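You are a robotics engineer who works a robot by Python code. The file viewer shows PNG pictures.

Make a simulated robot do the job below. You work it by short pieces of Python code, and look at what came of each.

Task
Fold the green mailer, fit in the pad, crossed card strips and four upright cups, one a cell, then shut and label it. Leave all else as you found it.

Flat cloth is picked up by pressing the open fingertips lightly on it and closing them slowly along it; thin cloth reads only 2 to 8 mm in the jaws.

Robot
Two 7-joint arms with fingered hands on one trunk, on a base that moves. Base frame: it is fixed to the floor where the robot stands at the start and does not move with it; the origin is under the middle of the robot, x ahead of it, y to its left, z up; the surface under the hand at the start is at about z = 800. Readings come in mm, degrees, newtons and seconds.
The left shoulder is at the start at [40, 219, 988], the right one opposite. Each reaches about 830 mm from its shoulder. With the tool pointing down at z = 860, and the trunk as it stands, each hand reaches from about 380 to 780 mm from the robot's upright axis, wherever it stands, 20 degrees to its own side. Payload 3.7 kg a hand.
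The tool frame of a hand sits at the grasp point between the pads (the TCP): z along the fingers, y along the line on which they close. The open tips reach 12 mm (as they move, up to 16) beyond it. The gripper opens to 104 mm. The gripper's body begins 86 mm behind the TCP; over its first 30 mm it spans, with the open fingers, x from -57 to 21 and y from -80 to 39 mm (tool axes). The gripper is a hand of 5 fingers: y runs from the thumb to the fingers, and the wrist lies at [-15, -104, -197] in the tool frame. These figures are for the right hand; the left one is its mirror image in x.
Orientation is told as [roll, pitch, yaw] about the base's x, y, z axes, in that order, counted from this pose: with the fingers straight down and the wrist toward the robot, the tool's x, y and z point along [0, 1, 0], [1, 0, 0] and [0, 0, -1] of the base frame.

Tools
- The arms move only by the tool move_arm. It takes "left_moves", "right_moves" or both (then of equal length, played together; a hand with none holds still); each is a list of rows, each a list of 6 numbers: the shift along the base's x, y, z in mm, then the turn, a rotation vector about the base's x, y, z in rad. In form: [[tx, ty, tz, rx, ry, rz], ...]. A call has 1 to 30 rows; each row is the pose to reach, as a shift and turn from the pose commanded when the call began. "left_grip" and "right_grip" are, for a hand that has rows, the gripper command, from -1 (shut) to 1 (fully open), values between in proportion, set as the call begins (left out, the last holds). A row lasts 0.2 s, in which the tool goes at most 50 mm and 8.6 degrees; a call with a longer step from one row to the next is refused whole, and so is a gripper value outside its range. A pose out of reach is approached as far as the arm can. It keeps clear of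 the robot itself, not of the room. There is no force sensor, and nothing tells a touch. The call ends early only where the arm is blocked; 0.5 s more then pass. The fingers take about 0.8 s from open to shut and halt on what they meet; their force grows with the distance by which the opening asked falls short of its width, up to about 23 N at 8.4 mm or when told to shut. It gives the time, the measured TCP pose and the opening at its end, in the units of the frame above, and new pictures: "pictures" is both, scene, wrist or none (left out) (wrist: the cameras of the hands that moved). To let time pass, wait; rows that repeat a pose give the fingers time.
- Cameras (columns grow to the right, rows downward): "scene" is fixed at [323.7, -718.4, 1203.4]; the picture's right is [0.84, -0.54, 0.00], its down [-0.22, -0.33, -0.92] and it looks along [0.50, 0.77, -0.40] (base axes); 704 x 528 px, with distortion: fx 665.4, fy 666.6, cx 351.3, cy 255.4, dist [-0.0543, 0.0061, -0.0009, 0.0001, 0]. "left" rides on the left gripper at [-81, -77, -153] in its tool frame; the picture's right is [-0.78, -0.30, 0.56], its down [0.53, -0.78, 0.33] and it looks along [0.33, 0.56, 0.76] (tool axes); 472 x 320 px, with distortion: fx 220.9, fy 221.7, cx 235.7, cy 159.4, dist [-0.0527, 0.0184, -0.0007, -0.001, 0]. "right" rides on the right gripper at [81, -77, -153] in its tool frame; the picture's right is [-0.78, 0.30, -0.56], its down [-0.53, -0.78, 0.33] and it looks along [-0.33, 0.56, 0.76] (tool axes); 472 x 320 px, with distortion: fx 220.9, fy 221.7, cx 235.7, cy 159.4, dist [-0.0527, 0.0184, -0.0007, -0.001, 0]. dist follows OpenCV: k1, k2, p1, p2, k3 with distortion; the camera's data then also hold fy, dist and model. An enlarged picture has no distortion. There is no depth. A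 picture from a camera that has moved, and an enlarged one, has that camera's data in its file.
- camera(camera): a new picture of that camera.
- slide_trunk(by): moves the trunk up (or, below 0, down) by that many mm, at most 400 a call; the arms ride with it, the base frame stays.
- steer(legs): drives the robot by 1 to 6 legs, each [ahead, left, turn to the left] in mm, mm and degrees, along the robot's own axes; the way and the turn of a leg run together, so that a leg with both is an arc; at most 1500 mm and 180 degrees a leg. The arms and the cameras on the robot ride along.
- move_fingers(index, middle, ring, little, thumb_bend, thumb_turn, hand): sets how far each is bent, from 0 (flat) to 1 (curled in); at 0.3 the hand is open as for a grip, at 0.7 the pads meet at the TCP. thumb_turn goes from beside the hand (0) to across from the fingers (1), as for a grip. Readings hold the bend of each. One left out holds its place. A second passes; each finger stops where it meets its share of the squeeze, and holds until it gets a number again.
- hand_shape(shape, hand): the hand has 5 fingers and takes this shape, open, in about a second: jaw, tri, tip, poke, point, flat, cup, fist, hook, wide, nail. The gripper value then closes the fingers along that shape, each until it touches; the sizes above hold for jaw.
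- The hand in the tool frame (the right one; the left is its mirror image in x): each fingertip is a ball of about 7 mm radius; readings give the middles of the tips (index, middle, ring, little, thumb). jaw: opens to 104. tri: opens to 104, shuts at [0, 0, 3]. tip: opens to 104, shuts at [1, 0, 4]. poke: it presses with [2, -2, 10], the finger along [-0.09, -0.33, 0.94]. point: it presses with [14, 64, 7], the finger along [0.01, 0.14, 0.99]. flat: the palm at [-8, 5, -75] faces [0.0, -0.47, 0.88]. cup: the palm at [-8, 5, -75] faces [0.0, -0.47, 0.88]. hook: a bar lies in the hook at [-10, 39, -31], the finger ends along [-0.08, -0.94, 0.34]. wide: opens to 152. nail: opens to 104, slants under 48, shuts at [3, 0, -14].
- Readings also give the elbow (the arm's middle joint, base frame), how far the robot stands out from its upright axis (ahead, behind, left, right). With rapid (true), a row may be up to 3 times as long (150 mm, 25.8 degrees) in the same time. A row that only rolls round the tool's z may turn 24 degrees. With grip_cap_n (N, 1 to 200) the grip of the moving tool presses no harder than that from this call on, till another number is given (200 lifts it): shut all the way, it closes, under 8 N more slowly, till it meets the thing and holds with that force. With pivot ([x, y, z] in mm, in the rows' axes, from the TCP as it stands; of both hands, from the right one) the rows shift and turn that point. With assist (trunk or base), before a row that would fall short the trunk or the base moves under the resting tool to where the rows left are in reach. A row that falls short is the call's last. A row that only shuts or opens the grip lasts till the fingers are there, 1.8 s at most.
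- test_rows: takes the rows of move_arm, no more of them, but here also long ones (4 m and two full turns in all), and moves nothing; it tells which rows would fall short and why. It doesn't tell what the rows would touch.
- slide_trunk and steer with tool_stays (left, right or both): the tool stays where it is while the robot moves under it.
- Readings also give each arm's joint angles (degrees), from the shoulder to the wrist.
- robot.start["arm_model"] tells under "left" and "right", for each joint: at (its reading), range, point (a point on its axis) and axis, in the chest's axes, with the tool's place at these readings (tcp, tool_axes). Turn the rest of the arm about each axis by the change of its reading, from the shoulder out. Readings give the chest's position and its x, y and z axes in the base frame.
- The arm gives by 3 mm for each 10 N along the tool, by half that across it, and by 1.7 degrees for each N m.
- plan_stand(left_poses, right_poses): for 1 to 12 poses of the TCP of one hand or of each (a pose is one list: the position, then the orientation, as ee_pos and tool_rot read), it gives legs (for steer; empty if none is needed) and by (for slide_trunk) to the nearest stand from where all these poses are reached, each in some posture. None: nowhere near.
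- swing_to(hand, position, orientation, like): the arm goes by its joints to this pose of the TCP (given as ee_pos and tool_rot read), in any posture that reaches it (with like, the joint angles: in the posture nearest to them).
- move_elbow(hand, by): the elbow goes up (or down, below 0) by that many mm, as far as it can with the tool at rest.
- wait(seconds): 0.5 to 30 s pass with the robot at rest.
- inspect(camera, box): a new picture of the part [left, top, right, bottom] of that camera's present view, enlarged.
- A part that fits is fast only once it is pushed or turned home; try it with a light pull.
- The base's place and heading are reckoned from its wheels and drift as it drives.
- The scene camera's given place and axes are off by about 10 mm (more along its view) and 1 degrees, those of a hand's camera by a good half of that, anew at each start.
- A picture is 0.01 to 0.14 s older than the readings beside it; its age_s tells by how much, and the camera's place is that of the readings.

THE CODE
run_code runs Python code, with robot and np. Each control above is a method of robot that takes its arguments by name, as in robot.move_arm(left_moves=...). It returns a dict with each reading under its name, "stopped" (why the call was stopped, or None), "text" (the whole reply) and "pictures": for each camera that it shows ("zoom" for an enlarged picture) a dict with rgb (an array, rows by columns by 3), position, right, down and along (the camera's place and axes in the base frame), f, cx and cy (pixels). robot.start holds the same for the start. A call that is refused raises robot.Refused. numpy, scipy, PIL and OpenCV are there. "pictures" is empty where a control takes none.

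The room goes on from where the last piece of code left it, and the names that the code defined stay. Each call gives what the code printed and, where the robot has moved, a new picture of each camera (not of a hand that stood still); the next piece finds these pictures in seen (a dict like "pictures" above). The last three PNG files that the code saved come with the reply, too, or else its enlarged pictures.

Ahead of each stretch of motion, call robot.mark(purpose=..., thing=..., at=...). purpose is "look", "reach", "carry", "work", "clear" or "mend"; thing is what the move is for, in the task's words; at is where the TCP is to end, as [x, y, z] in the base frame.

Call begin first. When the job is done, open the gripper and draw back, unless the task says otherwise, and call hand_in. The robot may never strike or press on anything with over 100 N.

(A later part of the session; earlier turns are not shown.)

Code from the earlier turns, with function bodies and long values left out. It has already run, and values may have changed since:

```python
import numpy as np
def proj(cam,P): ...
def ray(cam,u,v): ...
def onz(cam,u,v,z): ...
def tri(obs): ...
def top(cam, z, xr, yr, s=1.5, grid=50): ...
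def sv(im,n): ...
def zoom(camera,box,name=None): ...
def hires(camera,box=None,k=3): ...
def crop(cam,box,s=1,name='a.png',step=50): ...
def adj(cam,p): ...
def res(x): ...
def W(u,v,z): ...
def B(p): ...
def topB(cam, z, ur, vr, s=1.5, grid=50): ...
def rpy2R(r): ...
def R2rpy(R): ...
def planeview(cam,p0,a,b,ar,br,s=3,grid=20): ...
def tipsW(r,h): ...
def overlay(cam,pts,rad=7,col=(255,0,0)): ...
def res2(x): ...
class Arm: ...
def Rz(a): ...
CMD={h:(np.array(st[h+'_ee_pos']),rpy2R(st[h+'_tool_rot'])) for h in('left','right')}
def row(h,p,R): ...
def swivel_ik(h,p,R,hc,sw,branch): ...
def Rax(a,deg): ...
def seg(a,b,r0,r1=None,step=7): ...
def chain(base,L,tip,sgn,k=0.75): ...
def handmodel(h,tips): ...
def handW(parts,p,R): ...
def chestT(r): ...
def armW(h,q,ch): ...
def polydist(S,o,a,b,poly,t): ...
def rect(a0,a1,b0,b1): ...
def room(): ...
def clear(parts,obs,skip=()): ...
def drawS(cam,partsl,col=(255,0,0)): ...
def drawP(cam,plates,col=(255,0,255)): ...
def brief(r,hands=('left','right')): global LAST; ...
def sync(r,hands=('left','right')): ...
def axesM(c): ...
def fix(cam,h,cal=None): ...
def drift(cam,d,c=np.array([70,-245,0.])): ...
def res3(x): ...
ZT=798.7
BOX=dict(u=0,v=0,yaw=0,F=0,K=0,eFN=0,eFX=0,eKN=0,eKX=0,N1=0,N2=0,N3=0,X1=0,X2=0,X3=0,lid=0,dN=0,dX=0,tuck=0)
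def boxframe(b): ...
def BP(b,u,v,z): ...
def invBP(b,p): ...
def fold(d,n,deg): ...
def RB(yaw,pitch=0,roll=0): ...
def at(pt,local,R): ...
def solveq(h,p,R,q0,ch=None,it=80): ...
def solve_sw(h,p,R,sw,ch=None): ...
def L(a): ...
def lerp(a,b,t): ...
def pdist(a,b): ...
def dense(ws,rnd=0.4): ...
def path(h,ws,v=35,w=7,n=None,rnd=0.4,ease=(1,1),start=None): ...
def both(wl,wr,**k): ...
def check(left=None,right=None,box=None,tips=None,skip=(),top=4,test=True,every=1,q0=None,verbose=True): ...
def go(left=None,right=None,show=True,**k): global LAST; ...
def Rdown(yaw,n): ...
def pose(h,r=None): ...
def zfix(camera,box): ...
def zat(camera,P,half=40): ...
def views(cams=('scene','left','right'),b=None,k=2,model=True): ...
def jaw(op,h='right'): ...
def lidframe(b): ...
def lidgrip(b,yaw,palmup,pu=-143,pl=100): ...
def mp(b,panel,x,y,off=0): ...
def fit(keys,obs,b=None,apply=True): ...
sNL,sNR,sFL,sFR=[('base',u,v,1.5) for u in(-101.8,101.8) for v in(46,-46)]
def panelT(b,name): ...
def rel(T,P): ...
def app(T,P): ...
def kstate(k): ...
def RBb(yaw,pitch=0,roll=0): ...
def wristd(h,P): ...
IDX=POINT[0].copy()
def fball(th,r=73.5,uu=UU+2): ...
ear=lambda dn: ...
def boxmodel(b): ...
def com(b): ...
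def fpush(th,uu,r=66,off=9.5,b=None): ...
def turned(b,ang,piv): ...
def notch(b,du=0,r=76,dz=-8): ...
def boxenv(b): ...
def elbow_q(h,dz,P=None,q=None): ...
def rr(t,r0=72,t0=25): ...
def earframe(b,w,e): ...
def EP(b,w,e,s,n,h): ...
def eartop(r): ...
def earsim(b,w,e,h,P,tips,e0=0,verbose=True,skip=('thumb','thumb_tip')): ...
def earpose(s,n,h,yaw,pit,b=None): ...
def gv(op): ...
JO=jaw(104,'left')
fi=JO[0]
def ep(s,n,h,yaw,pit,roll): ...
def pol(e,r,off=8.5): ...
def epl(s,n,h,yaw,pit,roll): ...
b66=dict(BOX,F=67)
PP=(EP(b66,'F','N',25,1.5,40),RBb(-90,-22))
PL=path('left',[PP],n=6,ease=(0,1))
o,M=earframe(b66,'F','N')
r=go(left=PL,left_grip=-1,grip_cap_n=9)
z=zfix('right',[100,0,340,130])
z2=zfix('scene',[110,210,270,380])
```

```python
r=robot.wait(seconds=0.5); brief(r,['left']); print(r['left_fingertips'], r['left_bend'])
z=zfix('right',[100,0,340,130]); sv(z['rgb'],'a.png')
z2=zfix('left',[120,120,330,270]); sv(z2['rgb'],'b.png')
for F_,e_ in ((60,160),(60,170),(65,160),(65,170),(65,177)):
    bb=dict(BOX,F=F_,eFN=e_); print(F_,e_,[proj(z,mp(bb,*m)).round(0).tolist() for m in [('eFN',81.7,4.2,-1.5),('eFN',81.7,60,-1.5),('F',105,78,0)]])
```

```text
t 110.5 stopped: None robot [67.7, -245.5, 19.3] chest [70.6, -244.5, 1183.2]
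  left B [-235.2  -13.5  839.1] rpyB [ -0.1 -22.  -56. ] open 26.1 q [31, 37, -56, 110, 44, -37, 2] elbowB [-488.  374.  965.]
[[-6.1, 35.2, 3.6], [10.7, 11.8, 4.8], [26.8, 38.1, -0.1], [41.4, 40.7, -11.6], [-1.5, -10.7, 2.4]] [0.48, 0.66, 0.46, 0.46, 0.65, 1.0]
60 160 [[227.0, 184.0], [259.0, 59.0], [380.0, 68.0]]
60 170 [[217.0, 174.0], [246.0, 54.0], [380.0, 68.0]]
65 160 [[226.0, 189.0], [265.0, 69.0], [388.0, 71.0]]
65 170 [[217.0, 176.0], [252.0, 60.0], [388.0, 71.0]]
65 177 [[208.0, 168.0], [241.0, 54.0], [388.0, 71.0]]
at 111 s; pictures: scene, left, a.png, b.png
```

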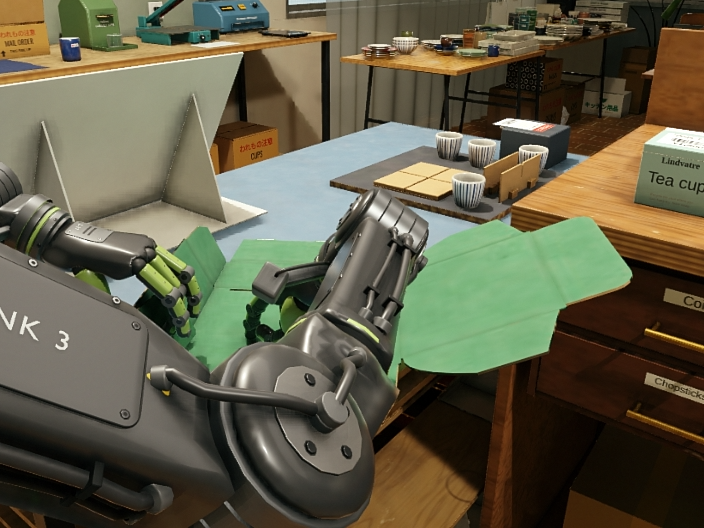

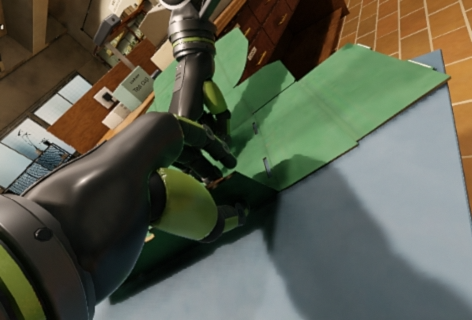

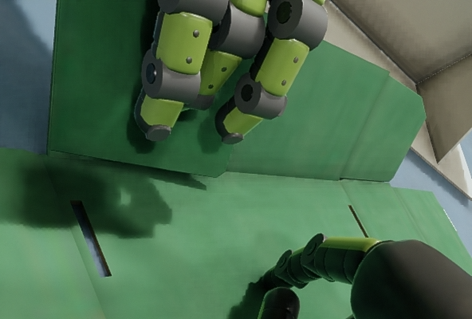

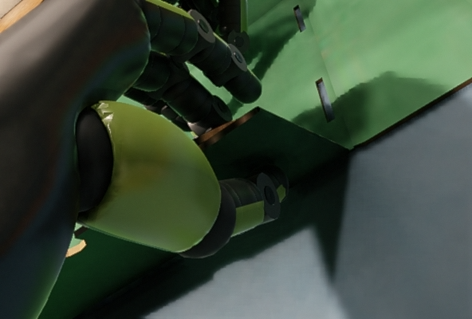

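```python
bx=dict(BOX,F=66,eFN=86)
def epx(s,n,h,yaw,pit,roll,tip=fi): return at(EP(bx,'F','X',s,n,h),tip,RBb(yaw,pit,roll))
wa=[(EP(bx,'F','N',25,0,85),RBb(-88,-20)),at(BP(BOX,-20,95,122),fi,RBb(-70,-14,-5)),at(BP(BOX,130,140,90),fi,RBb(-38,-12,-22)),epx(-70,-24,42,-27,-9,-30)]
PA=path('left',wa,v=38,rnd=0.45)
wl,q=check(left=PA,box=bx,tips=dict(left=JO),top=10,skip=('eFN',))
ws=[epx(*pol(5,70),36,-28,-9,-30),epx(*pol(25,68),30,-36,-10,-28),epx(*pol(48,66),28,-46,-12,-22),epx(*pol(70,64),28,-55,-13,-14),epx(*pol(92,62),30,-64,-15,-7),epx(*pol(115,62),32,-74,-16,-2),epx(*pol(135,62),34,-84,-17,0)]
PL=path('left',ws,v=18,rnd=0.35,start=PA[-1])
es=earsim(bx,'F','X','left',PL,JO)
wl,q=check(left=PL,box=[dict(bx,eFX=min(e,175)) for e in es],tips=dict(left=JO),top=14,skip=('eFX',),q0=q,test=False)
o,M=earframe(bx,'F','X'); print(((PL[-1][0]+JO@PL[-1][1].T-o)@M).round(0))
```

```text
12 rows; closest: [(1.9, 'l:thumb_tip', 'table', 11), (6.2, 'l:thumb', 'table', 11), (9.0, 'l:ring_tip', 'table', 11), (9.4, 'l:index_tip', 'eFX', 9), (10.8, 'l:index', 'eFX', 9), (11.8, 'l:wrist', 'stand', 9), (11.9, 'l:fore', 'stand', 9), (13.7, 'l:ring', 'table', 11), (13.9, 'l:middle_tip', 'table', 11), (17.4, 'l:little_tip', 'table', 11)]
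  arm: [(11.8, 'l:wrist', 'stand', 9), (11.9, 'l:fore', 'stand', 9), (47.0, 'l:ring_tip', 'r:index', 0)]
   left q [25, 33, -32, 91, 35, -43, 44] elbow [-504.  364.  946.]
   ['every row is in reach']
[(-5, 'index_tip', 72, 40), (11, 'index_tip', 69, 34), (28, 'index_tip', 67, 30), (44, 'index', 63, 70), (60, 'index', 62, 69), (78, 'index', 59, 76), (95, 'index', 60, 77), (111, 'index', 62, 72), (125, 'index', 64, 73), (135, 'index', 64, 69), (140, 'index', 64, 69)]
11 rows; closest: [(-8.3, 'r:index_tip', 'base', 0), (-5.7, 'r:index_tip', 'table', 0), (-3.2, 'r:index', 'base', 0), (-0.2, 'r:index', 'table', 0), (3.3, 'l:thumb_tip', 'table', 0), (7.6, 'l:thumb', 'table', 0), (10.4, 'l:ring_tip', 'table', 0), (11.6, 'r:thumb', 'base', 0), (12.4, 'l:fore', 'stand', 10), (14.6, 'r:thumb', 'table', 0), (15.1, 'l:ring', 'table', 0), (15.1, 'l:thumb', 'F', 5), (15.2, 'l:middle_tip', 'table', 0), (15.3, 'r:thumb_tip', 'base', 0)]
  arm: [(12.4, 'l:fore', 'stand', 10), (30.8, 'l:wrist', 'stand', 0), (88.7, 'l:index_tip', 'r:index', 10)]
   left q [43, 37, -55, 88, 69, -38, -18] elbow [-447.  379. 1001.]
[[ 38.  50.  34.]
 [ 21.  48.  34.]
 [  4.  48.  38.]
 [-10.  46.  58.]
 [ 44. -68.  49.]]
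at 111 s; pictures: scene
```

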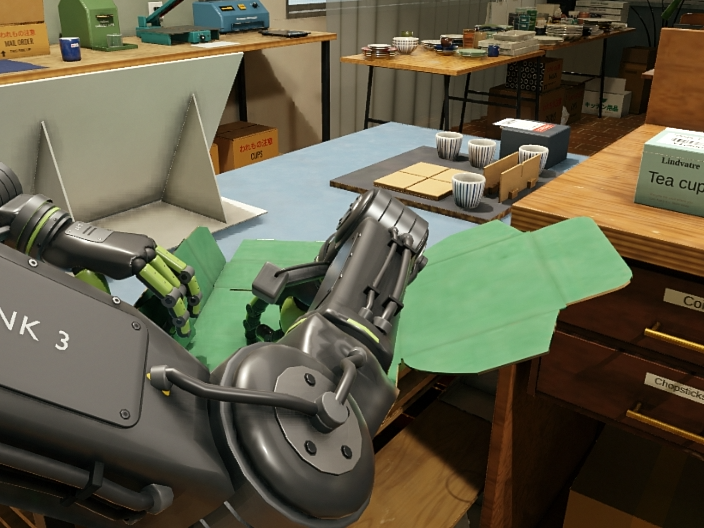

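```python
wa=[(EP(bx,'F','N',25,0,85),RBb(-86,-20)),at(BP(BOX,-10,80,122),fi,RBb(-55,-14,-3)),at(BP(BOX,140,135,92),fi,RBb(-20,-10,-14)),epx(-70,-24,44,-16,-7,-26)]
PA=path('left',wa,v=38,w=8,rnd=0.45)
wl,q=check(left=PA,box=bx,tips=dict(left=JO),top=10,skip=('eFN',))
ws=[epx(*pol(5,70),38,-18,-7,-27),epx(*pol(25,68),31,-27,-9,-26),epx(*pol(48,66),28,-40,-11,-20),epx(*pol(70,64),28,-51,-12,-12),epx(*pol(92,62),30,-60,-13,-5),epx(*pol(115,62),32,-67,-14,1),epx(*pol(138,64),34,-73,-15,5)]
PL=path('left',ws,v=18,rnd=0.35,start=PA[-1])
es=earsim(bx,'F','X','left',PL,JO)
wl,q=check(left=PL,box=[dict(bx,eFX=min(e,175)) for e in es],tips=dict(left=JO),top=14,skip=('eFX','base'),q0=q,test=False)
o,M=earframe(bx,'F','X'); print(((PL[-1][0]+JO@PL[-1][1].T-o)@M).round(0))
PPX=(EP(bx,'F','X',48,1.5,42),RBb(-76,-22,5)); check(left=[PPX],box=bx,tips=dict(left=jaw(20,'left')),q0=q,test=False);
```

```text
13 rows; closest: [(6.8, 'l:index_tip', 'eFX', 10), (8.2, 'l:thumb_tip', 'table', 12), (8.5, 'l:index', 'eFX', 10), (12.7, 'l:thumb', 'table', 12), (12.9, 'l:ring_tip', 'table', 12), (16.6, 'l:middle_tip', 'table', 12), (17.8, 'l:ring', 'table', 12), (19.9, 'l:middle_tip', 'F', 8), (20.5, 'l:index_tip', 'F', 8), (21.0, 'l:middle_tip', 'eFX', 9)]
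  arm: [(46.7, 'l:ring_tip', 'r:index', 0), (50.2, 'l:ring_tip', 'r:palm', 0), (65.4, 'l:middle_tip', 'r:palm', 1)]
   left q [24, 25, -28, 95, 15, -57, 57] elbow [-502.  323.  923.]
   ['every row is in reach']
[(-5, 'index', 71, 59), (11, 'index', 68, 54), (25, 'index', 64, 67), (38, 'index', 62, 71), (51, 'index', 59, 76), (64, 'index', 59, 76), (78, 'index', 61, 76), (92, 'index', 62, 76), (108, 'index', 65, 71), (125, 'index', 68, 72), (138, 'index', 70, 68), (143, 'index', 72, 68)]
12 rows; closest: [(-5.7, 'r:index_tip', 'table', 0), (-0.2, 'r:index', 'table', 0), (9.5, 'l:thumb_tip', 'table', 0), (10.5, 'l:thumb', 'F', 6), (13.9, 'l:thumb', 'table', 0), (14.1, 'l:ring_tip', 'table', 0), (14.6, 'r:thumb', 'table', 0), (17.9, 'l:middle_tip', 'table', 0), (18.3, 'r:thumb_tip', 'table', 0), (18.9, 'l:ring', 'table', 0), (20.9, 'l:middle_tip', 'X1', 2), (22.0, 'l:ring_tip', 'X1', 3), (22.8, 'l:middle', 'table', 0), (22.8, 'l:middle_tip', 'X2', 2)]
  arm: [(34.8, 'l:fore', 'stand', 6), (85.5, 'l:index_tip', 'r:index', 11), (86.1, 'l:index', 'r:index', 11)]
   left q [37, 34, -50, 99, 35, -48, 11] elbow [-462.  365.  974.]
[[ 42.  49.  34.]
 [ 26.  45.  37.]
 [ 10.  42.  44.]
 [ -0.  39.  66.]
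 [ 70. -65.  53.]]
1 rows; closest: [(3.3, 'l:little_tip', 'F', 0), (4.7, 'l:little_tip', 'eFX', 0), (4.7, 'l:ring_tip', 'F', 0), (6.3, 'l:little', 'F', 0)]
  arm: [(93.2, 'l:index', 'r:index', 0), (93.6, 'l:index_tip', 'r:index', 0)]
   left q [35, 35, -50, 97, 38, -36, 6] elbow [-470.  370.  972.]
at 111 s; pictures: scene
```

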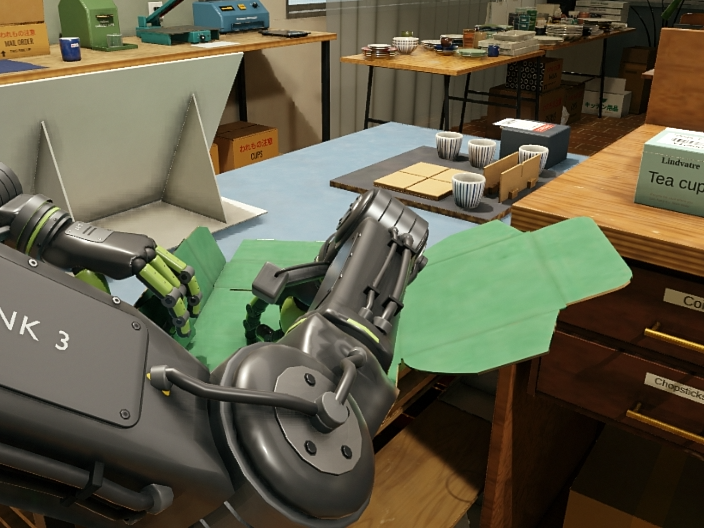

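```python
wa=[(EP(bx,'F','N',25,0,85),RBb(-86,-20)),at(BP(BOX,-10,80,122),fi,RBb(-55,-14,-3)),at(BP(BOX,145,142,100),fi,RBb(-19,-10,-20)),epx(-73,-25,48,-16,-8,-35)]
PA=path('left',wa,v=38,w=8,rnd=0.45)
wl,q=check(left=PA,box=bx,tips=dict(left=JO),top=8,skip=('eFN',))
ws=[epx(*pol(5,73),41,-17,-8,-36),epx(*pol(25,72),33,-24,-8,-38),epx(*pol(48,70),28,-34,-7,-35),epx(*pol(70,66),28,-47,-8,-22),epx(*pol(92,62),30,-59,-11,-8),epx(*pol(115,62),32,-67,-14,1),epx(*pol(138,64),34,-73,-15,5)]
PL=path('left',ws,v=18,rnd=0.35,start=PA[-1])
es=earsim(bx,'F','X','left',PL,JO)
wl,q=check(left=PL,box=[dict(bx,eFX=min(e,175)) for e in es],tips=dict(left=JO),top=14,skip=('eFX','base'),q0=q,test=False)
```

```text
13 rows; closest: [(8.5, 'l:thumb_tip', 'table', 12), (11.4, 'l:ring_tip', 'table', 12), (11.7, 'l:index_tip', 'eFX', 10), (12.6, 'l:thumb', 'table', 12), (14.4, 'l:index', 'eFX', 11), (15.9, 'l:ring', 'table', 12), (17.7, 'l:middle_tip', 'table', 12), (17.9, 'l:little_tip', 'table', 12)]
  arm: [(44.8, 'l:wrist', 'stand', 10), (45.0, 'l:fore', 'stand', 10), (47.2, 'l:ring_tip', 'r:index', 0)]
   left q [20, 26, -25, 94, 22, -47, 56] elbow [-520.  334.  920.]
   ['every row is in reach']
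[(-6, 'index_tip', 75, 45), (8, 'index_tip', 73, 40), (26, 'index_tip', 72, 33), (42, 'index_tip', 70, 29), (54, 'index_tip', 69, 28), (62, 'index_tip', 67, 28), (73, 'index', 65, 70), (84, 'index', 64, 71), (95, 'index', 64, 71), (109, 'index', 65, 72), (124, 'index', 68, 72), (138, 'index', 70, 68), (143, 'index', 72, 68)]
13 rows; closest: [(-5.7, 'r:index_tip', 'table', 0), (-0.2, 'r:index', 'table', 0), (9.6, 'l:thumb_tip', 'table', 0), (10.1, 'l:thumb', 'F', 5), (12.4, 'l:ring_tip', 'table', 0), (13.7, 'l:thumb', 'table', 0), (14.6, 'r:thumb', 'table', 0), (16.8, 'l:ring', 'table', 0), (17.5, 'l:ring_tip', 'X1', 3), (17.7, 'l:thumb_tip', 'F', 4), (18.2, 'l:ring_tip', 'X2', 3), (18.3, 'r:thumb_tip', 'table', 0), (18.7, 'l:little_tip', 'table', 0), (18.7, 'l:middle_tip', 'table', 0)]
  arm: [(20.5, 'l:fore', 'stand', 5), (85.5, 'l:index_tip', 'r:index', 12), (86.1, 'l:index', 'r:index', 12)]
   left q [38, 35, -52, 99, 35, -47, 13] elbow [-460.  368.  980.]
at 111 s; pictures: scene
```

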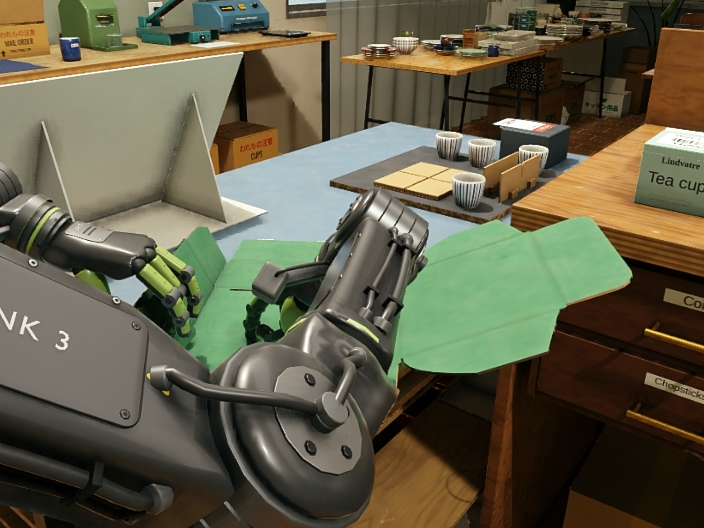

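```python
robot.mark(purpose='reach',thing='far ear of the front wall',at=PA[-1][0].tolist())
r=go(left=[CMD['left']]+PA,left_grip=1,grip_cap_n=200)
BOX.update(F=66,eFN=85)
VW=views(['scene','left','right'],BOX)
```

```text
t 114.8 stopped: None robot [67.7, -245.5, 19.3] chest [70.5, -244.5, 1183.6]
  left B [-93.4 141.6 827.5] rpyB [-35.4  -7.9  17.9] open 103.6 q [20, 27, -24, 94, 23, -46, 55] elbowB [-521.  332.  923.]
   left lag [1.4 1.5 2.8] deg 0.4 tipsB [[-35.6, 153.0, 836.6], [-38.9, 166.5, 826.7], [-41.6, 182.8, 820.2], [-53.1, 202.7, 825.2], [-147.9, 123.1, 817.5]]
at 115 s; pictures: scene, right, left, a.png, b.png, c.png
```

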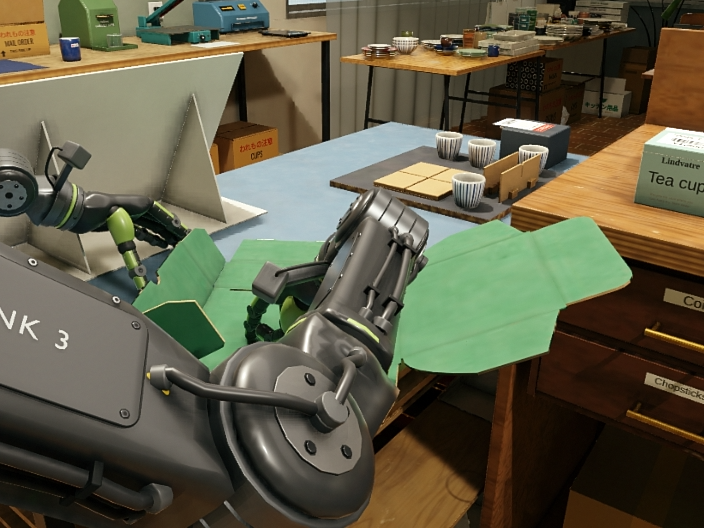

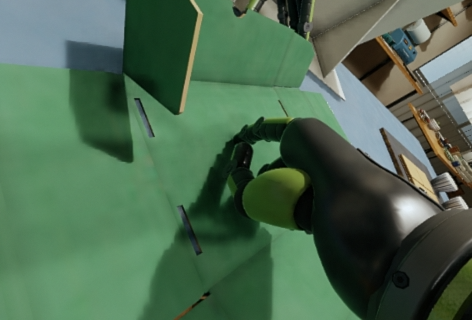

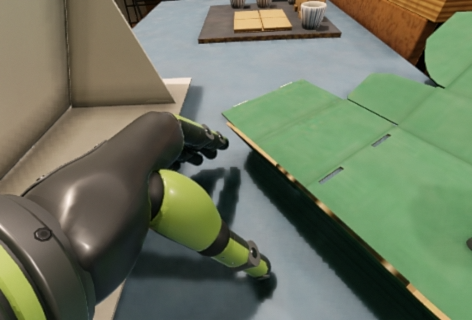

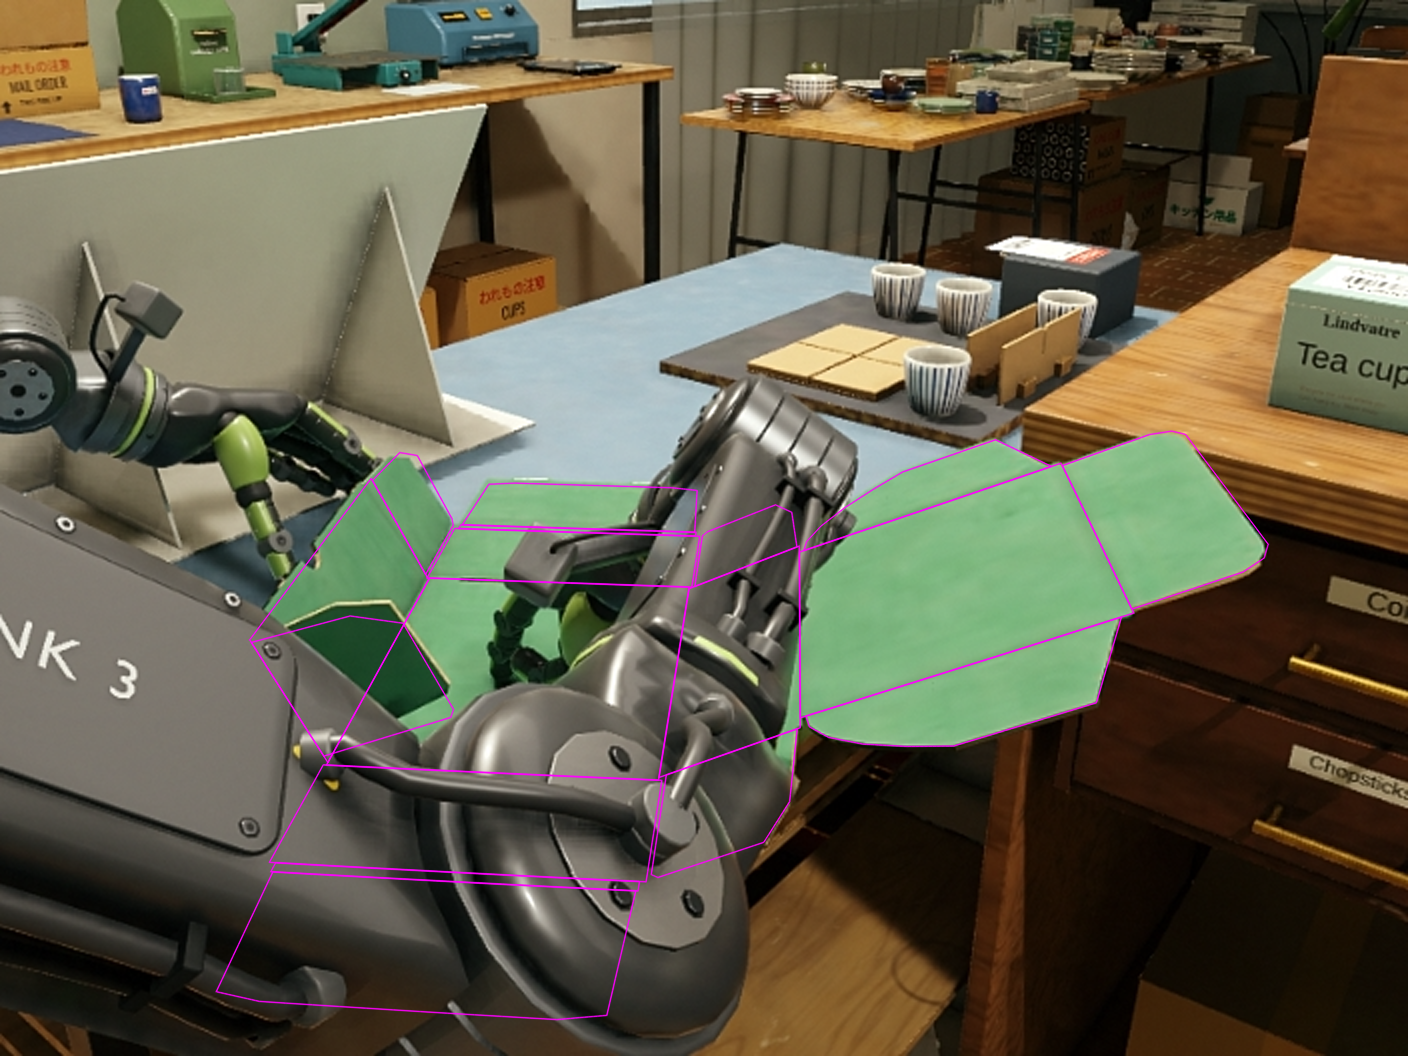

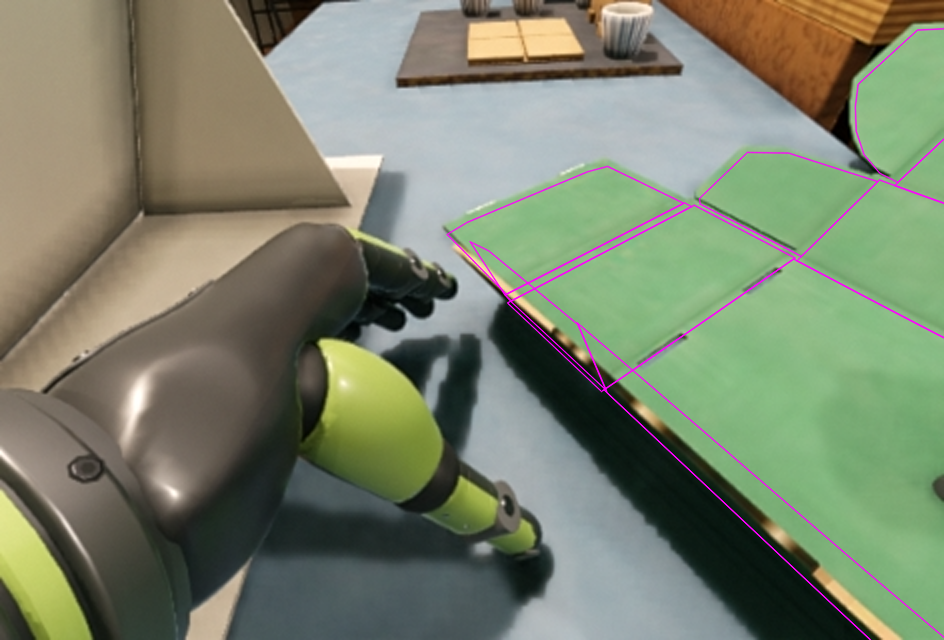

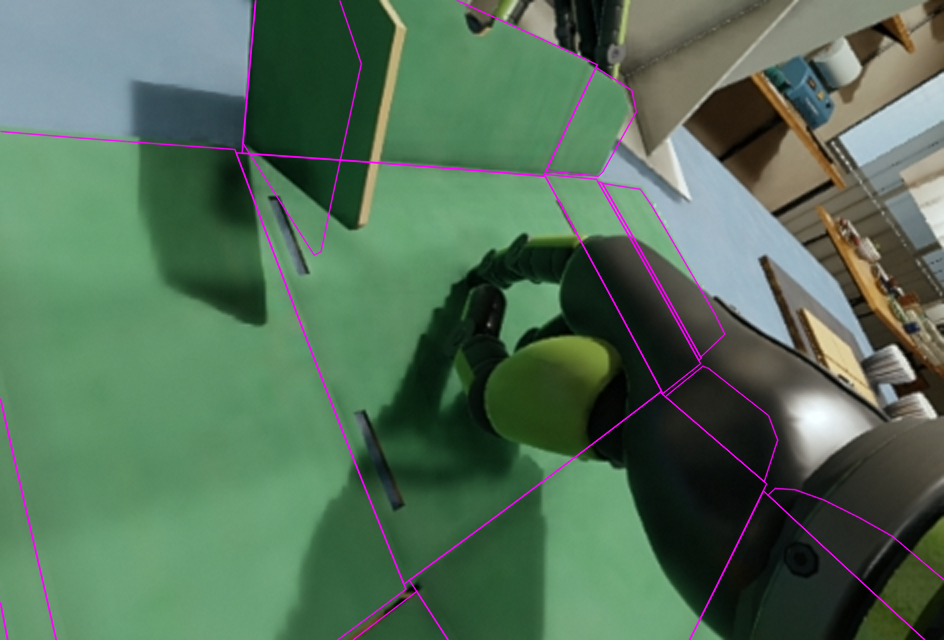

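```python
sc,lc,rc=VW['scene'],VW['left'],VW['right']
obs=[(sc,2,(391,602),('eFN',81.7,60.3,0)),(sc,2,(340,602),('eFN',58,72.7,0)),(sc,2,(450,686),('eFN',81.7,6,0)),(rc,2,(401,27),('eFN',81.7,60.3,0)),(rc,2,(362,226),('eFN',81.7,6,0)),(lc,2,(455,246),('eFX',81.7,60.3,0)),(rc,2,(587,63),('F',105,78,0)),(rc,2,(290,235),sNL),(rc,2,(379,459),sNR),(lc,2,(662,349),sFL),(lc,2,(762,281),sFR)]
b=fit(['u','v','yaw','F','eFN'],obs)
```

```text
{'u': -110.3, 'v': -52.9, 'yaw': 33.8, 'F': 59.5, 'eFN': 91.2} res mm [0.9 1.7 1.1 0.6 0.9 1.2 1.7 0.9 0.9 1.7 1.1]
at 115 s; pictures: none, as the robot has not moved
```

```python
bx=dict(BOX,F=64)
ws=[epx(*pol(5,73),43,-17,-8,-36),epx(*pol(25,72),34,-22,-8,-37),epx(*pol(48,70),28,-31,-8,-33),epx(*pol(70,66),28,-45,-10,-19),epx(*pol(92,62),30,-59,-13,-5),epx(*pol(115,62),32,-67,-15,2),epx(*pol(140,64),36,-73,-17,5)]
PL=path('left',ws,v=18,rnd=0.35)
es=earsim(bx,'F','X','left',PL,JO)
wl,q=check(left=PL,box=[dict(bx,eFX=min(e,175)) for e in es],tips=dict(left=JO),top=10,skip=('eFX','base'))
if min(w[0] for w in wl if w[2]=='stand')>22:
    robot.mark(purpose='work',thing='far ear of the front wall',at=PL[-1][0].tolist())
    r=go(left=PL)
    VW=views(['scene','left','right'],dict(bx,F=58,eFX=138))
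```

```text
[(-5, 'index_tip', 73, 47), (9, 'index_tip', 72, 41), (26, 'index_tip', 72, 34), (43, 'index_tip', 70, 29), (55, 'index', 66, 69), (65, 'index', 65, 70), (75, 'index', 66, 70), (86, 'index', 65, 70), (96, 'index', 65, 70), (110, 'index', 66, 71), (127, 'index', 69, 67), (139, 'index', 71, 69), (144, 'index', 72, 64)]
13 rows; closest: [(-5.4, 'r:index_tip', 'table', 0), (0.1, 'r:index', 'table', 0), (5.7, 'l:thumb', 'F', 5), (10.1, 'l:thumb_tip', 'table', 0), (12.9, 'l:ring_tip', 'table', 0), (13.9, 'l:thumb_tip', 'F', 3), (14.2, 'l:thumb', 'table', 0), (14.6, 'r:thumb', 'table', 0), (17.3, 'l:ring', 'table', 0), (18.3, 'r:thumb_tip', 'table', 0)]
  arm: [(32.1, 'l:fore', 'stand', 6), (88.7, 'l:index_tip', 'r:index', 12), (89.4, 'l:index', 'r:index', 12)]
   left q [36, 36, -51, 100, 35, -44, 12] elbow [-468.  372.  976.]
   ['every row is in reach']
t 117.8 stopped: None robot [67.7, -245.5, 19.3] chest [70.6, -244.5, 1183.2]
  left B [-130.7   71.2  841.1] rpyB [  4.9 -17.2 -39. ] open 101.1 q [36, 36, -51, 100, 35, -44, 12] elbowB [-466.  374.  982.]
   left lag [ 2.3 -0.   1.5] deg 0.3 tipsB [[-91.2, 30.7, 855.7], [-79.5, 44.0, 856.2], [-69.1, 57.2, 861.9], [-67.9, 73.7, 878.7], [-173.2, 106.4, 821.9]]
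at 118 s; pictures: scene, left, a.png, b.png, c.png
```

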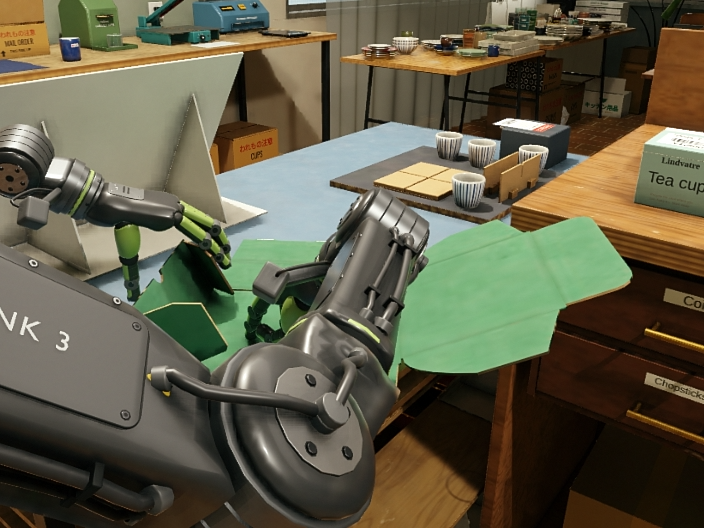

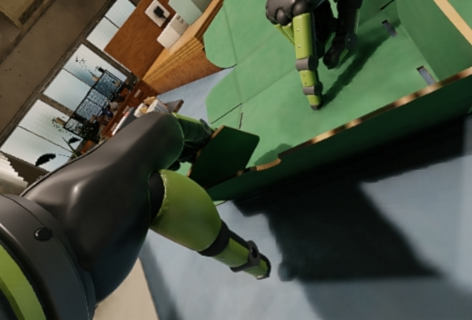

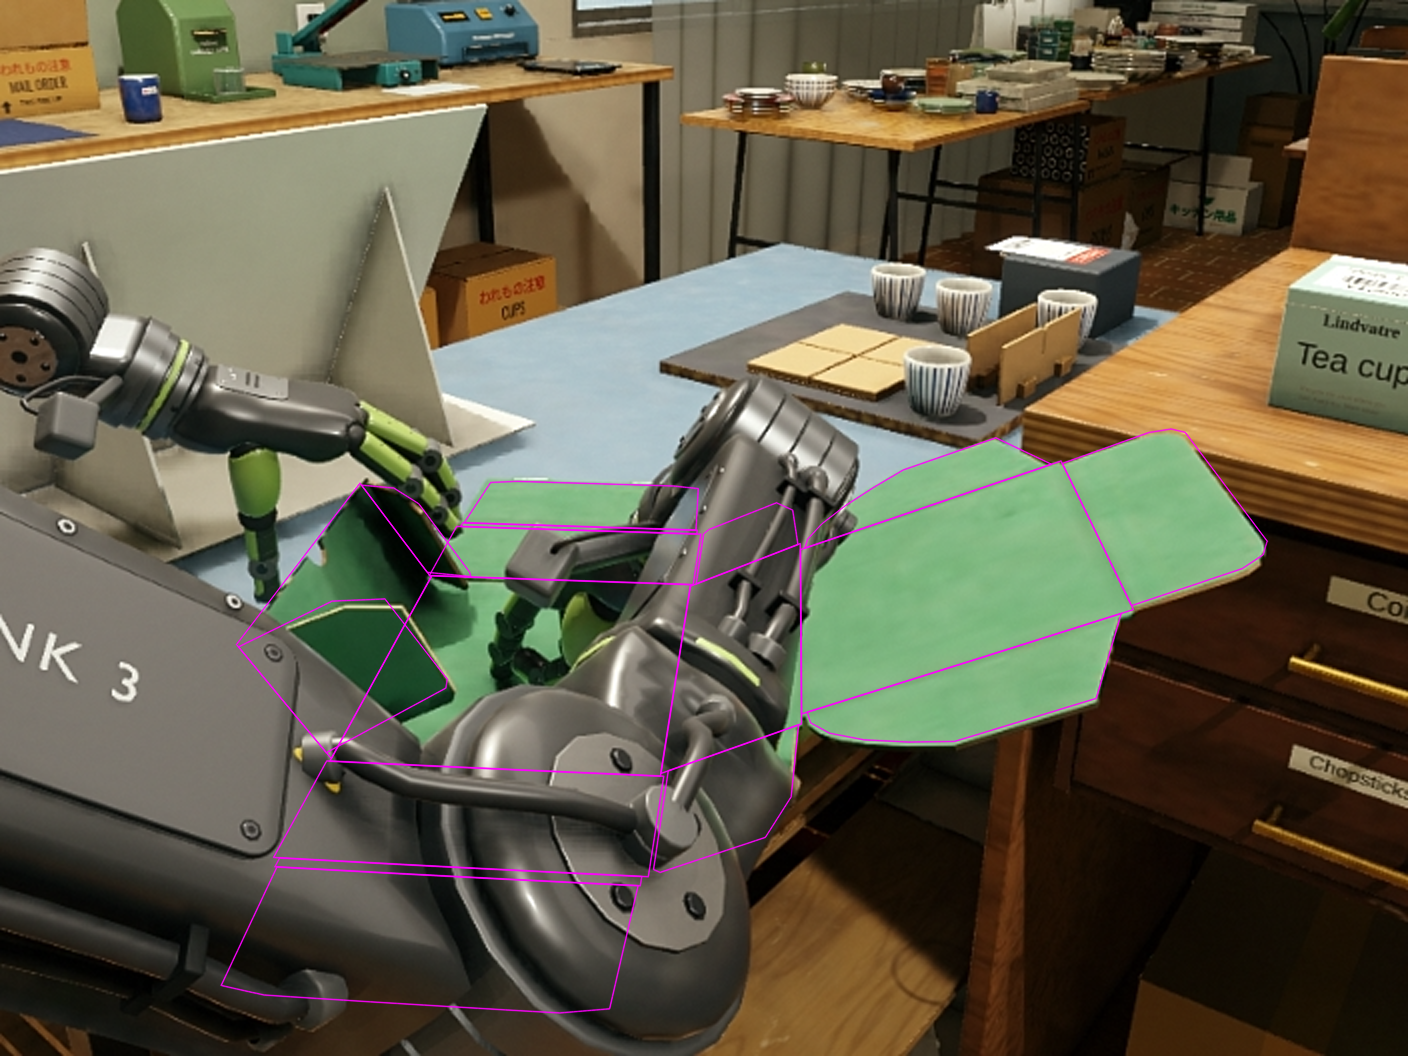

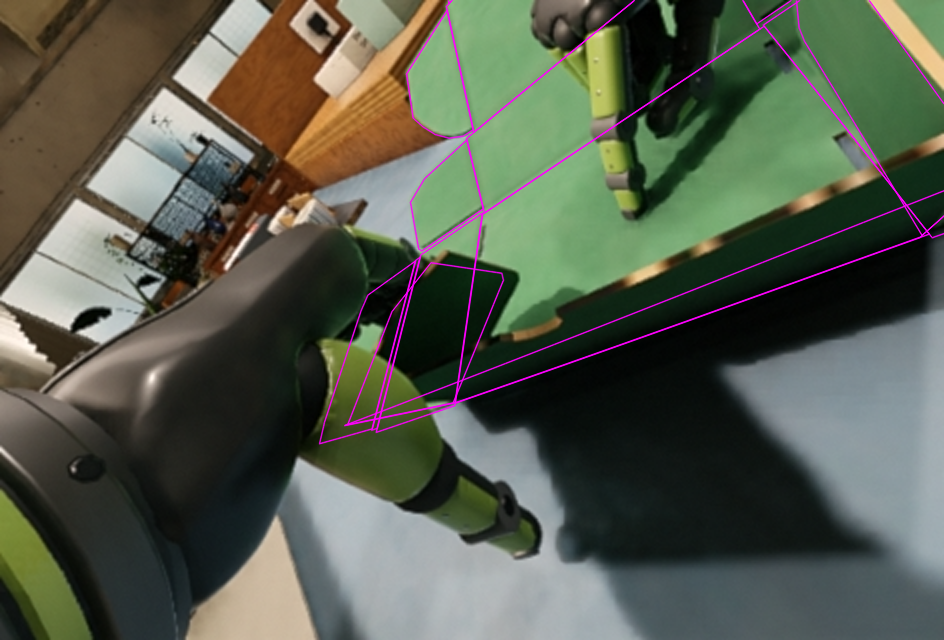

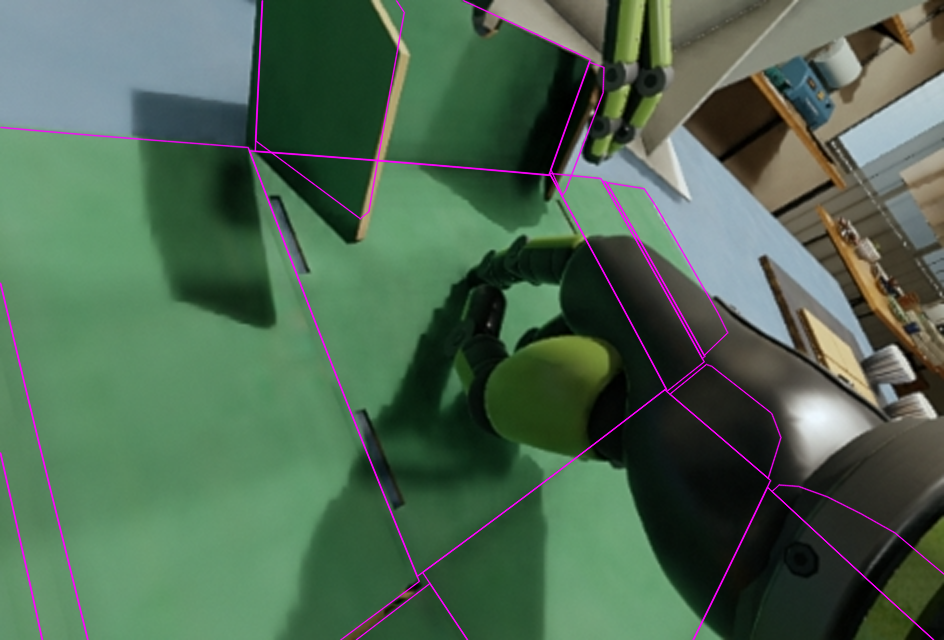

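```python
bx=dict(BOX,F=67)
PPX=(EP(bx,'F','X',46,1.5,42),RBb(-80,-23,2))
PL=path('left',[PPX],n=3,ease=(0,1))+[PPX]*3
check(left=PL,box=dict(bx,eFX=170),tips=dict(left=jaw(30,'left')),skip=('eFX','base'))
robot.mark(purpose='work',thing='far ear of the front wall',at=PPX[0].tolist())
r=go(left=PL,left_grip=-1); print(r['left_fingertips'])
VW=views(['scene','right'],dict(bx,eFX=174))
```

```text
6 rows; closest: [(1.0, 'l:little_tip', 'F', 0), (2.6, 'l:ring_tip', 'F', 0), (3.3, 'l:little', 'F', 0), (4.8, 'l:middle_tip', 'F', 0)]
  arm: [(94.5, 'l:index_tip', 'r:index', 2), (94.7, 'l:index', 'r:index', 2)]
   left q [41, 38, -57, 92, 56, -29, -5] elbow [-457.  383.  995.]
   ['every row is in reach']
t 119.7 stopped: None robot [67.7, -245.5, 19.3] chest [70.6, -246.0, 1185.9]
  left B [-115.4   64.8  841.3] rpyB [  2.1 -23.2 -45.7] open 64.8 q [41, 38, -56, 92, 56, -29, -5] elbowB [-459.  382.  994.]
   left lag [2.2 0.7 1.9] deg 0.6 tipsB [[-83.3, 24.1, 859.5], [-84.9, 49.4, 851.4], [-73.6, 62.0, 855.9], [-61.4, 69.4, 870.5], [-136.7, 86.2, 825.0]]
[[-5.6, 54.5, 3.4], [10.9, 33.7, 3.9], [27.9, 34.4, -0.1], [42.3, 43.1, -11.7], [-0.5, -34.2, 3.1]]
at 121 s; pictures: scene, left, a.png, b.png
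```

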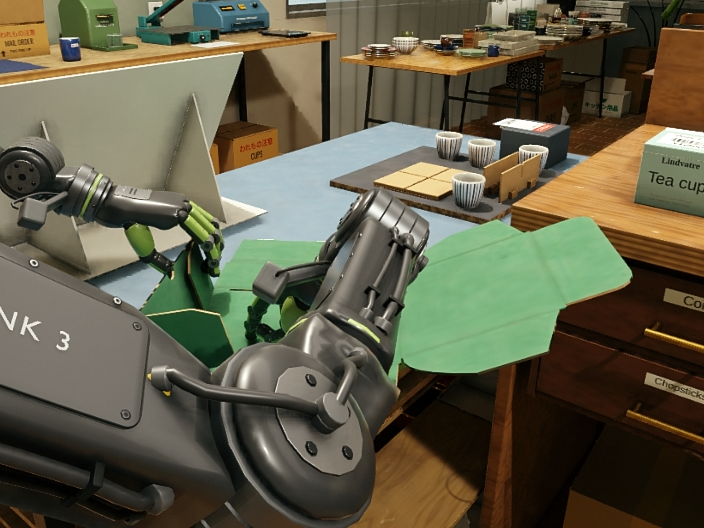

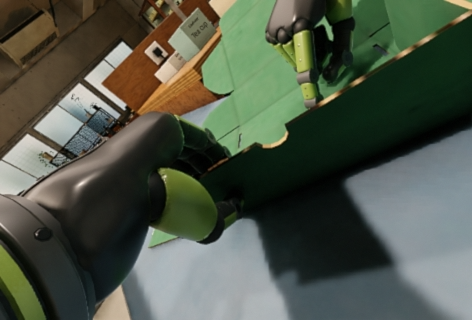

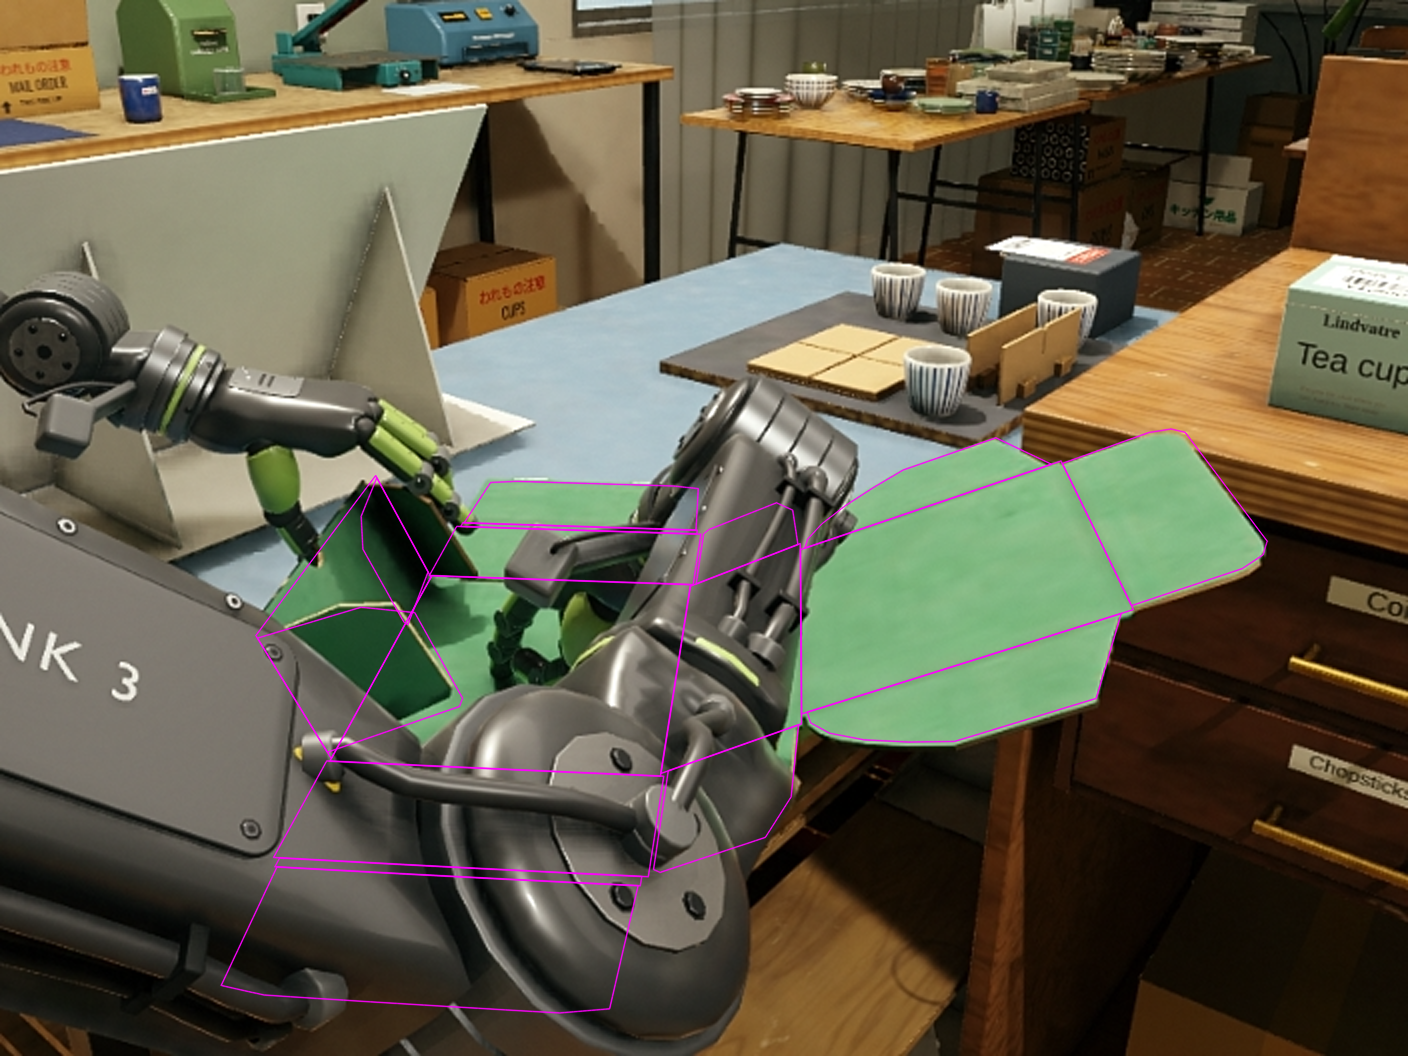

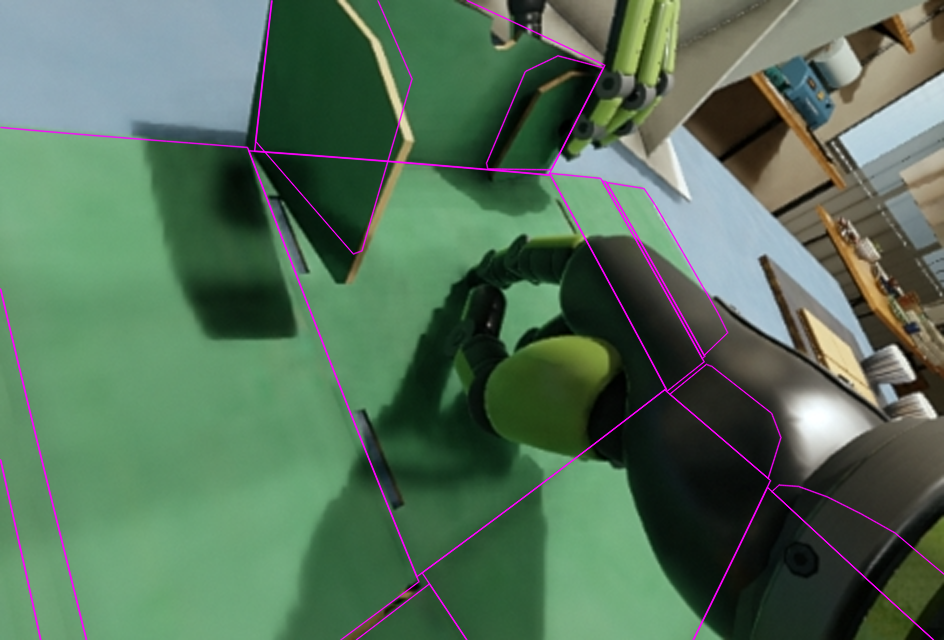

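```python
r=robot.wait(seconds=0.6); brief(r,['left']); print(r['left_fingertips'])
z=zfix('right',[200,0,380,120]); sv(z['rgb'],'a.png')
for F_,e_ in ((70,160),(70,170),(78,160),(78,170),(78,177)):
    bb=dict(BOX,F=F_,eFX=e_); print(F_,e_,[proj(z,mp(bb,*m)).round(0).tolist() for m in [('eFX',81.7,4.2,0),('eFX',81.7,60,0),('F',105,78,0)]])
```

```text
t 121.5 stopped: None robot [67.7, -245.5, 19.3] chest [70.1, -246.2, 1185.9]
  left B [-116.1   63.7  840.8] rpyB [  2.  -23.3 -46.1] open 20.8 q [41, 38, -56, 92, 56, -29, -5] elbowB [-459.  382.  999.]
[[-6.2, 21.1, 1.9], [9.9, 15.7, 4.3], [27.6, 19.3, 0.1], [42.2, 38.2, -11.3], [-0.6, -3.5, -1.4]]
70 160 [[139.0, 251.0], [203.0, 129.0], [270.0, 94.0]]
70 170 [[116.0, 234.0], [175.0, 111.0], [270.0, 94.0]]
78 160 [[136.0, 259.0], [211.0, 150.0], [285.0, 105.0]]
78 170 [[114.0, 238.0], [185.0, 127.0], [285.0, 105.0]]
78 177 [[101.0, 224.0], [170.0, 112.0], [285.0, 105.0]]
at 122 s; pictures: scene, left, a.png
```

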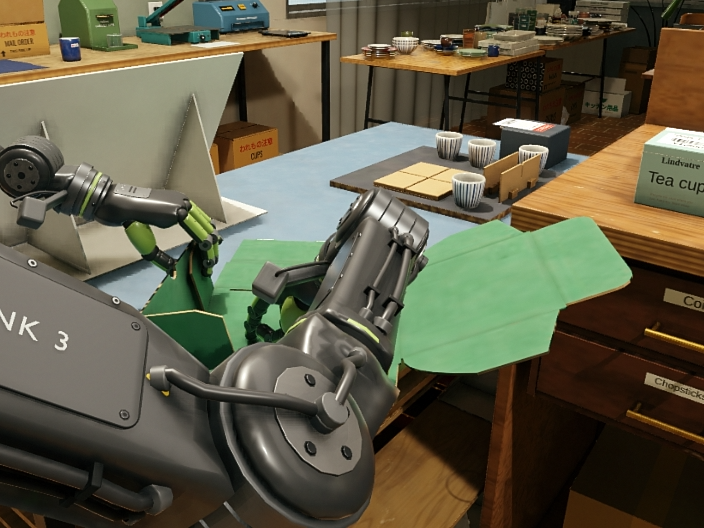

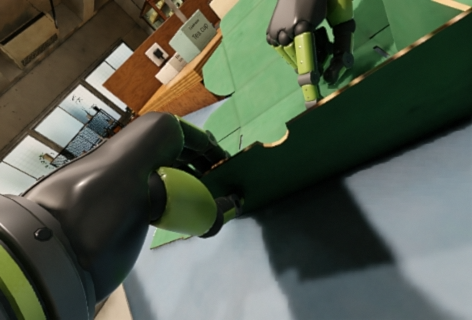

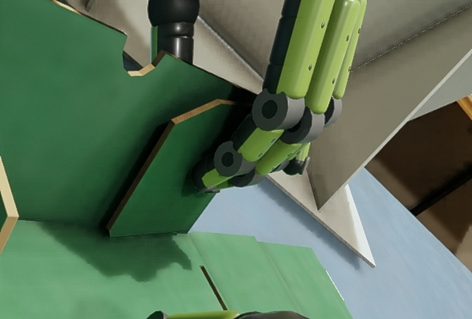

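```python
BOX.update(F=76,eFX=172)
b1=dict(BOX,u=-190,v=-56,yaw=50)
T0=panelT(BOX,'base'); g=rel(T0,CMD['left'])
bs=[{k:BOX[k]+(b1[k]-BOX[k])*t for k in BOX} for t in np.linspace(0,1,5)[1:]]
PLm=path('left',[app(panelT(b,'base'),g) for b in bs],v=22)
def RBx(b,yaw,pit=0,roll=0): return RB(yaw+b['yaw'],pit,roll)
up=(CMD['right'][0]+[0,0,60],CMD['right'][1])
pre=at(BP(b1,-235,-130,62),IDX,RBx(b1,8,-45,10))
mid=at(BP(b1,-90,-130,135),IDX,RBx(b1,18,-22,4))
PR=path('right',[up,mid,pre],v=36)
n0=2; PL=[CMD['left']]*n0+PLm; n=max(len(PL),len(PR)); PL+= [PL[-1]]*(n-len(PL)); PR+=[PR[-1]]*(n-len(PR))
def boxat(P): 
    t=np.linalg.norm(P[0]-PL[0][0])/np.linalg.norm(PL[-1][0]-PL[0][0]); return {k:BOX[k]+(b1[k]-BOX[k])*t for k in BOX}
wl,q=check(left=PL,right=PR,box=[boxat(P) for P in PL],top=16,skip=('eFX',)); print([w for w in wl if w[1][0]=='r'][:6]); print(boxenv(b1))
```

```text
12 rows; closest: [(-0.5, 'l:thumb_tip', 'F', 2), (0.4, 'l:ring_tip', 'F', 0), (0.6, 'l:middle_tip', 'F', 0), (3.0, 'l:middle', 'F', 0), (3.3, 'l:ring', 'F', 0), (4.7, 'l:thumb', 'F', 5), (7.6, 'l:little', 'F', 0), (8.0, 'r:index_tip', 'base', 0), (8.3, 'l:index_tip', 'F', 0), (11.0, 'r:index_tip', 'table', 0), (11.2, 'l:index', 'F', 0), (13.4, 'r:index', 'base', 0), (14.7, 'l:little_tip', 'F', 0), (16.4, 'r:index', 'table', 0), (28.7, 'r:thumb', 'base', 0), (30.7, 'l:palm', 'F', 0)]
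  arm: [(90.2, 'l:index', 'r:index', 0), (91.7, 'l:index', 'r:index_tip', 1), (92.2, 'l:index_tip', 'r:index', 0)]
   left q [12, 34, -41, 121, 8, -49, 28] elbow [-565.  366.  926.]
   right q [10, 45, -5, 58, 131, -84, -98] elbow [-580. -461.  967.]
   ['every row is in reach']
[(8.0, 'r:index_tip', 'base', 0), (11.0, 'r:index_tip', 'table', 0), (13.4, 'r:index', 'base', 0), (16.4, 'r:index', 'table', 0), (28.7, 'r:thumb', 'base', 0), (31.7, 'r:thumb', 'table', 0)]
[(23.2, 'X3', 'standfoot'), (73.8, 'tuck', 'cab'), (78.4, 'X2', 'standfoot')]
at 122 s; pictures: scene
```

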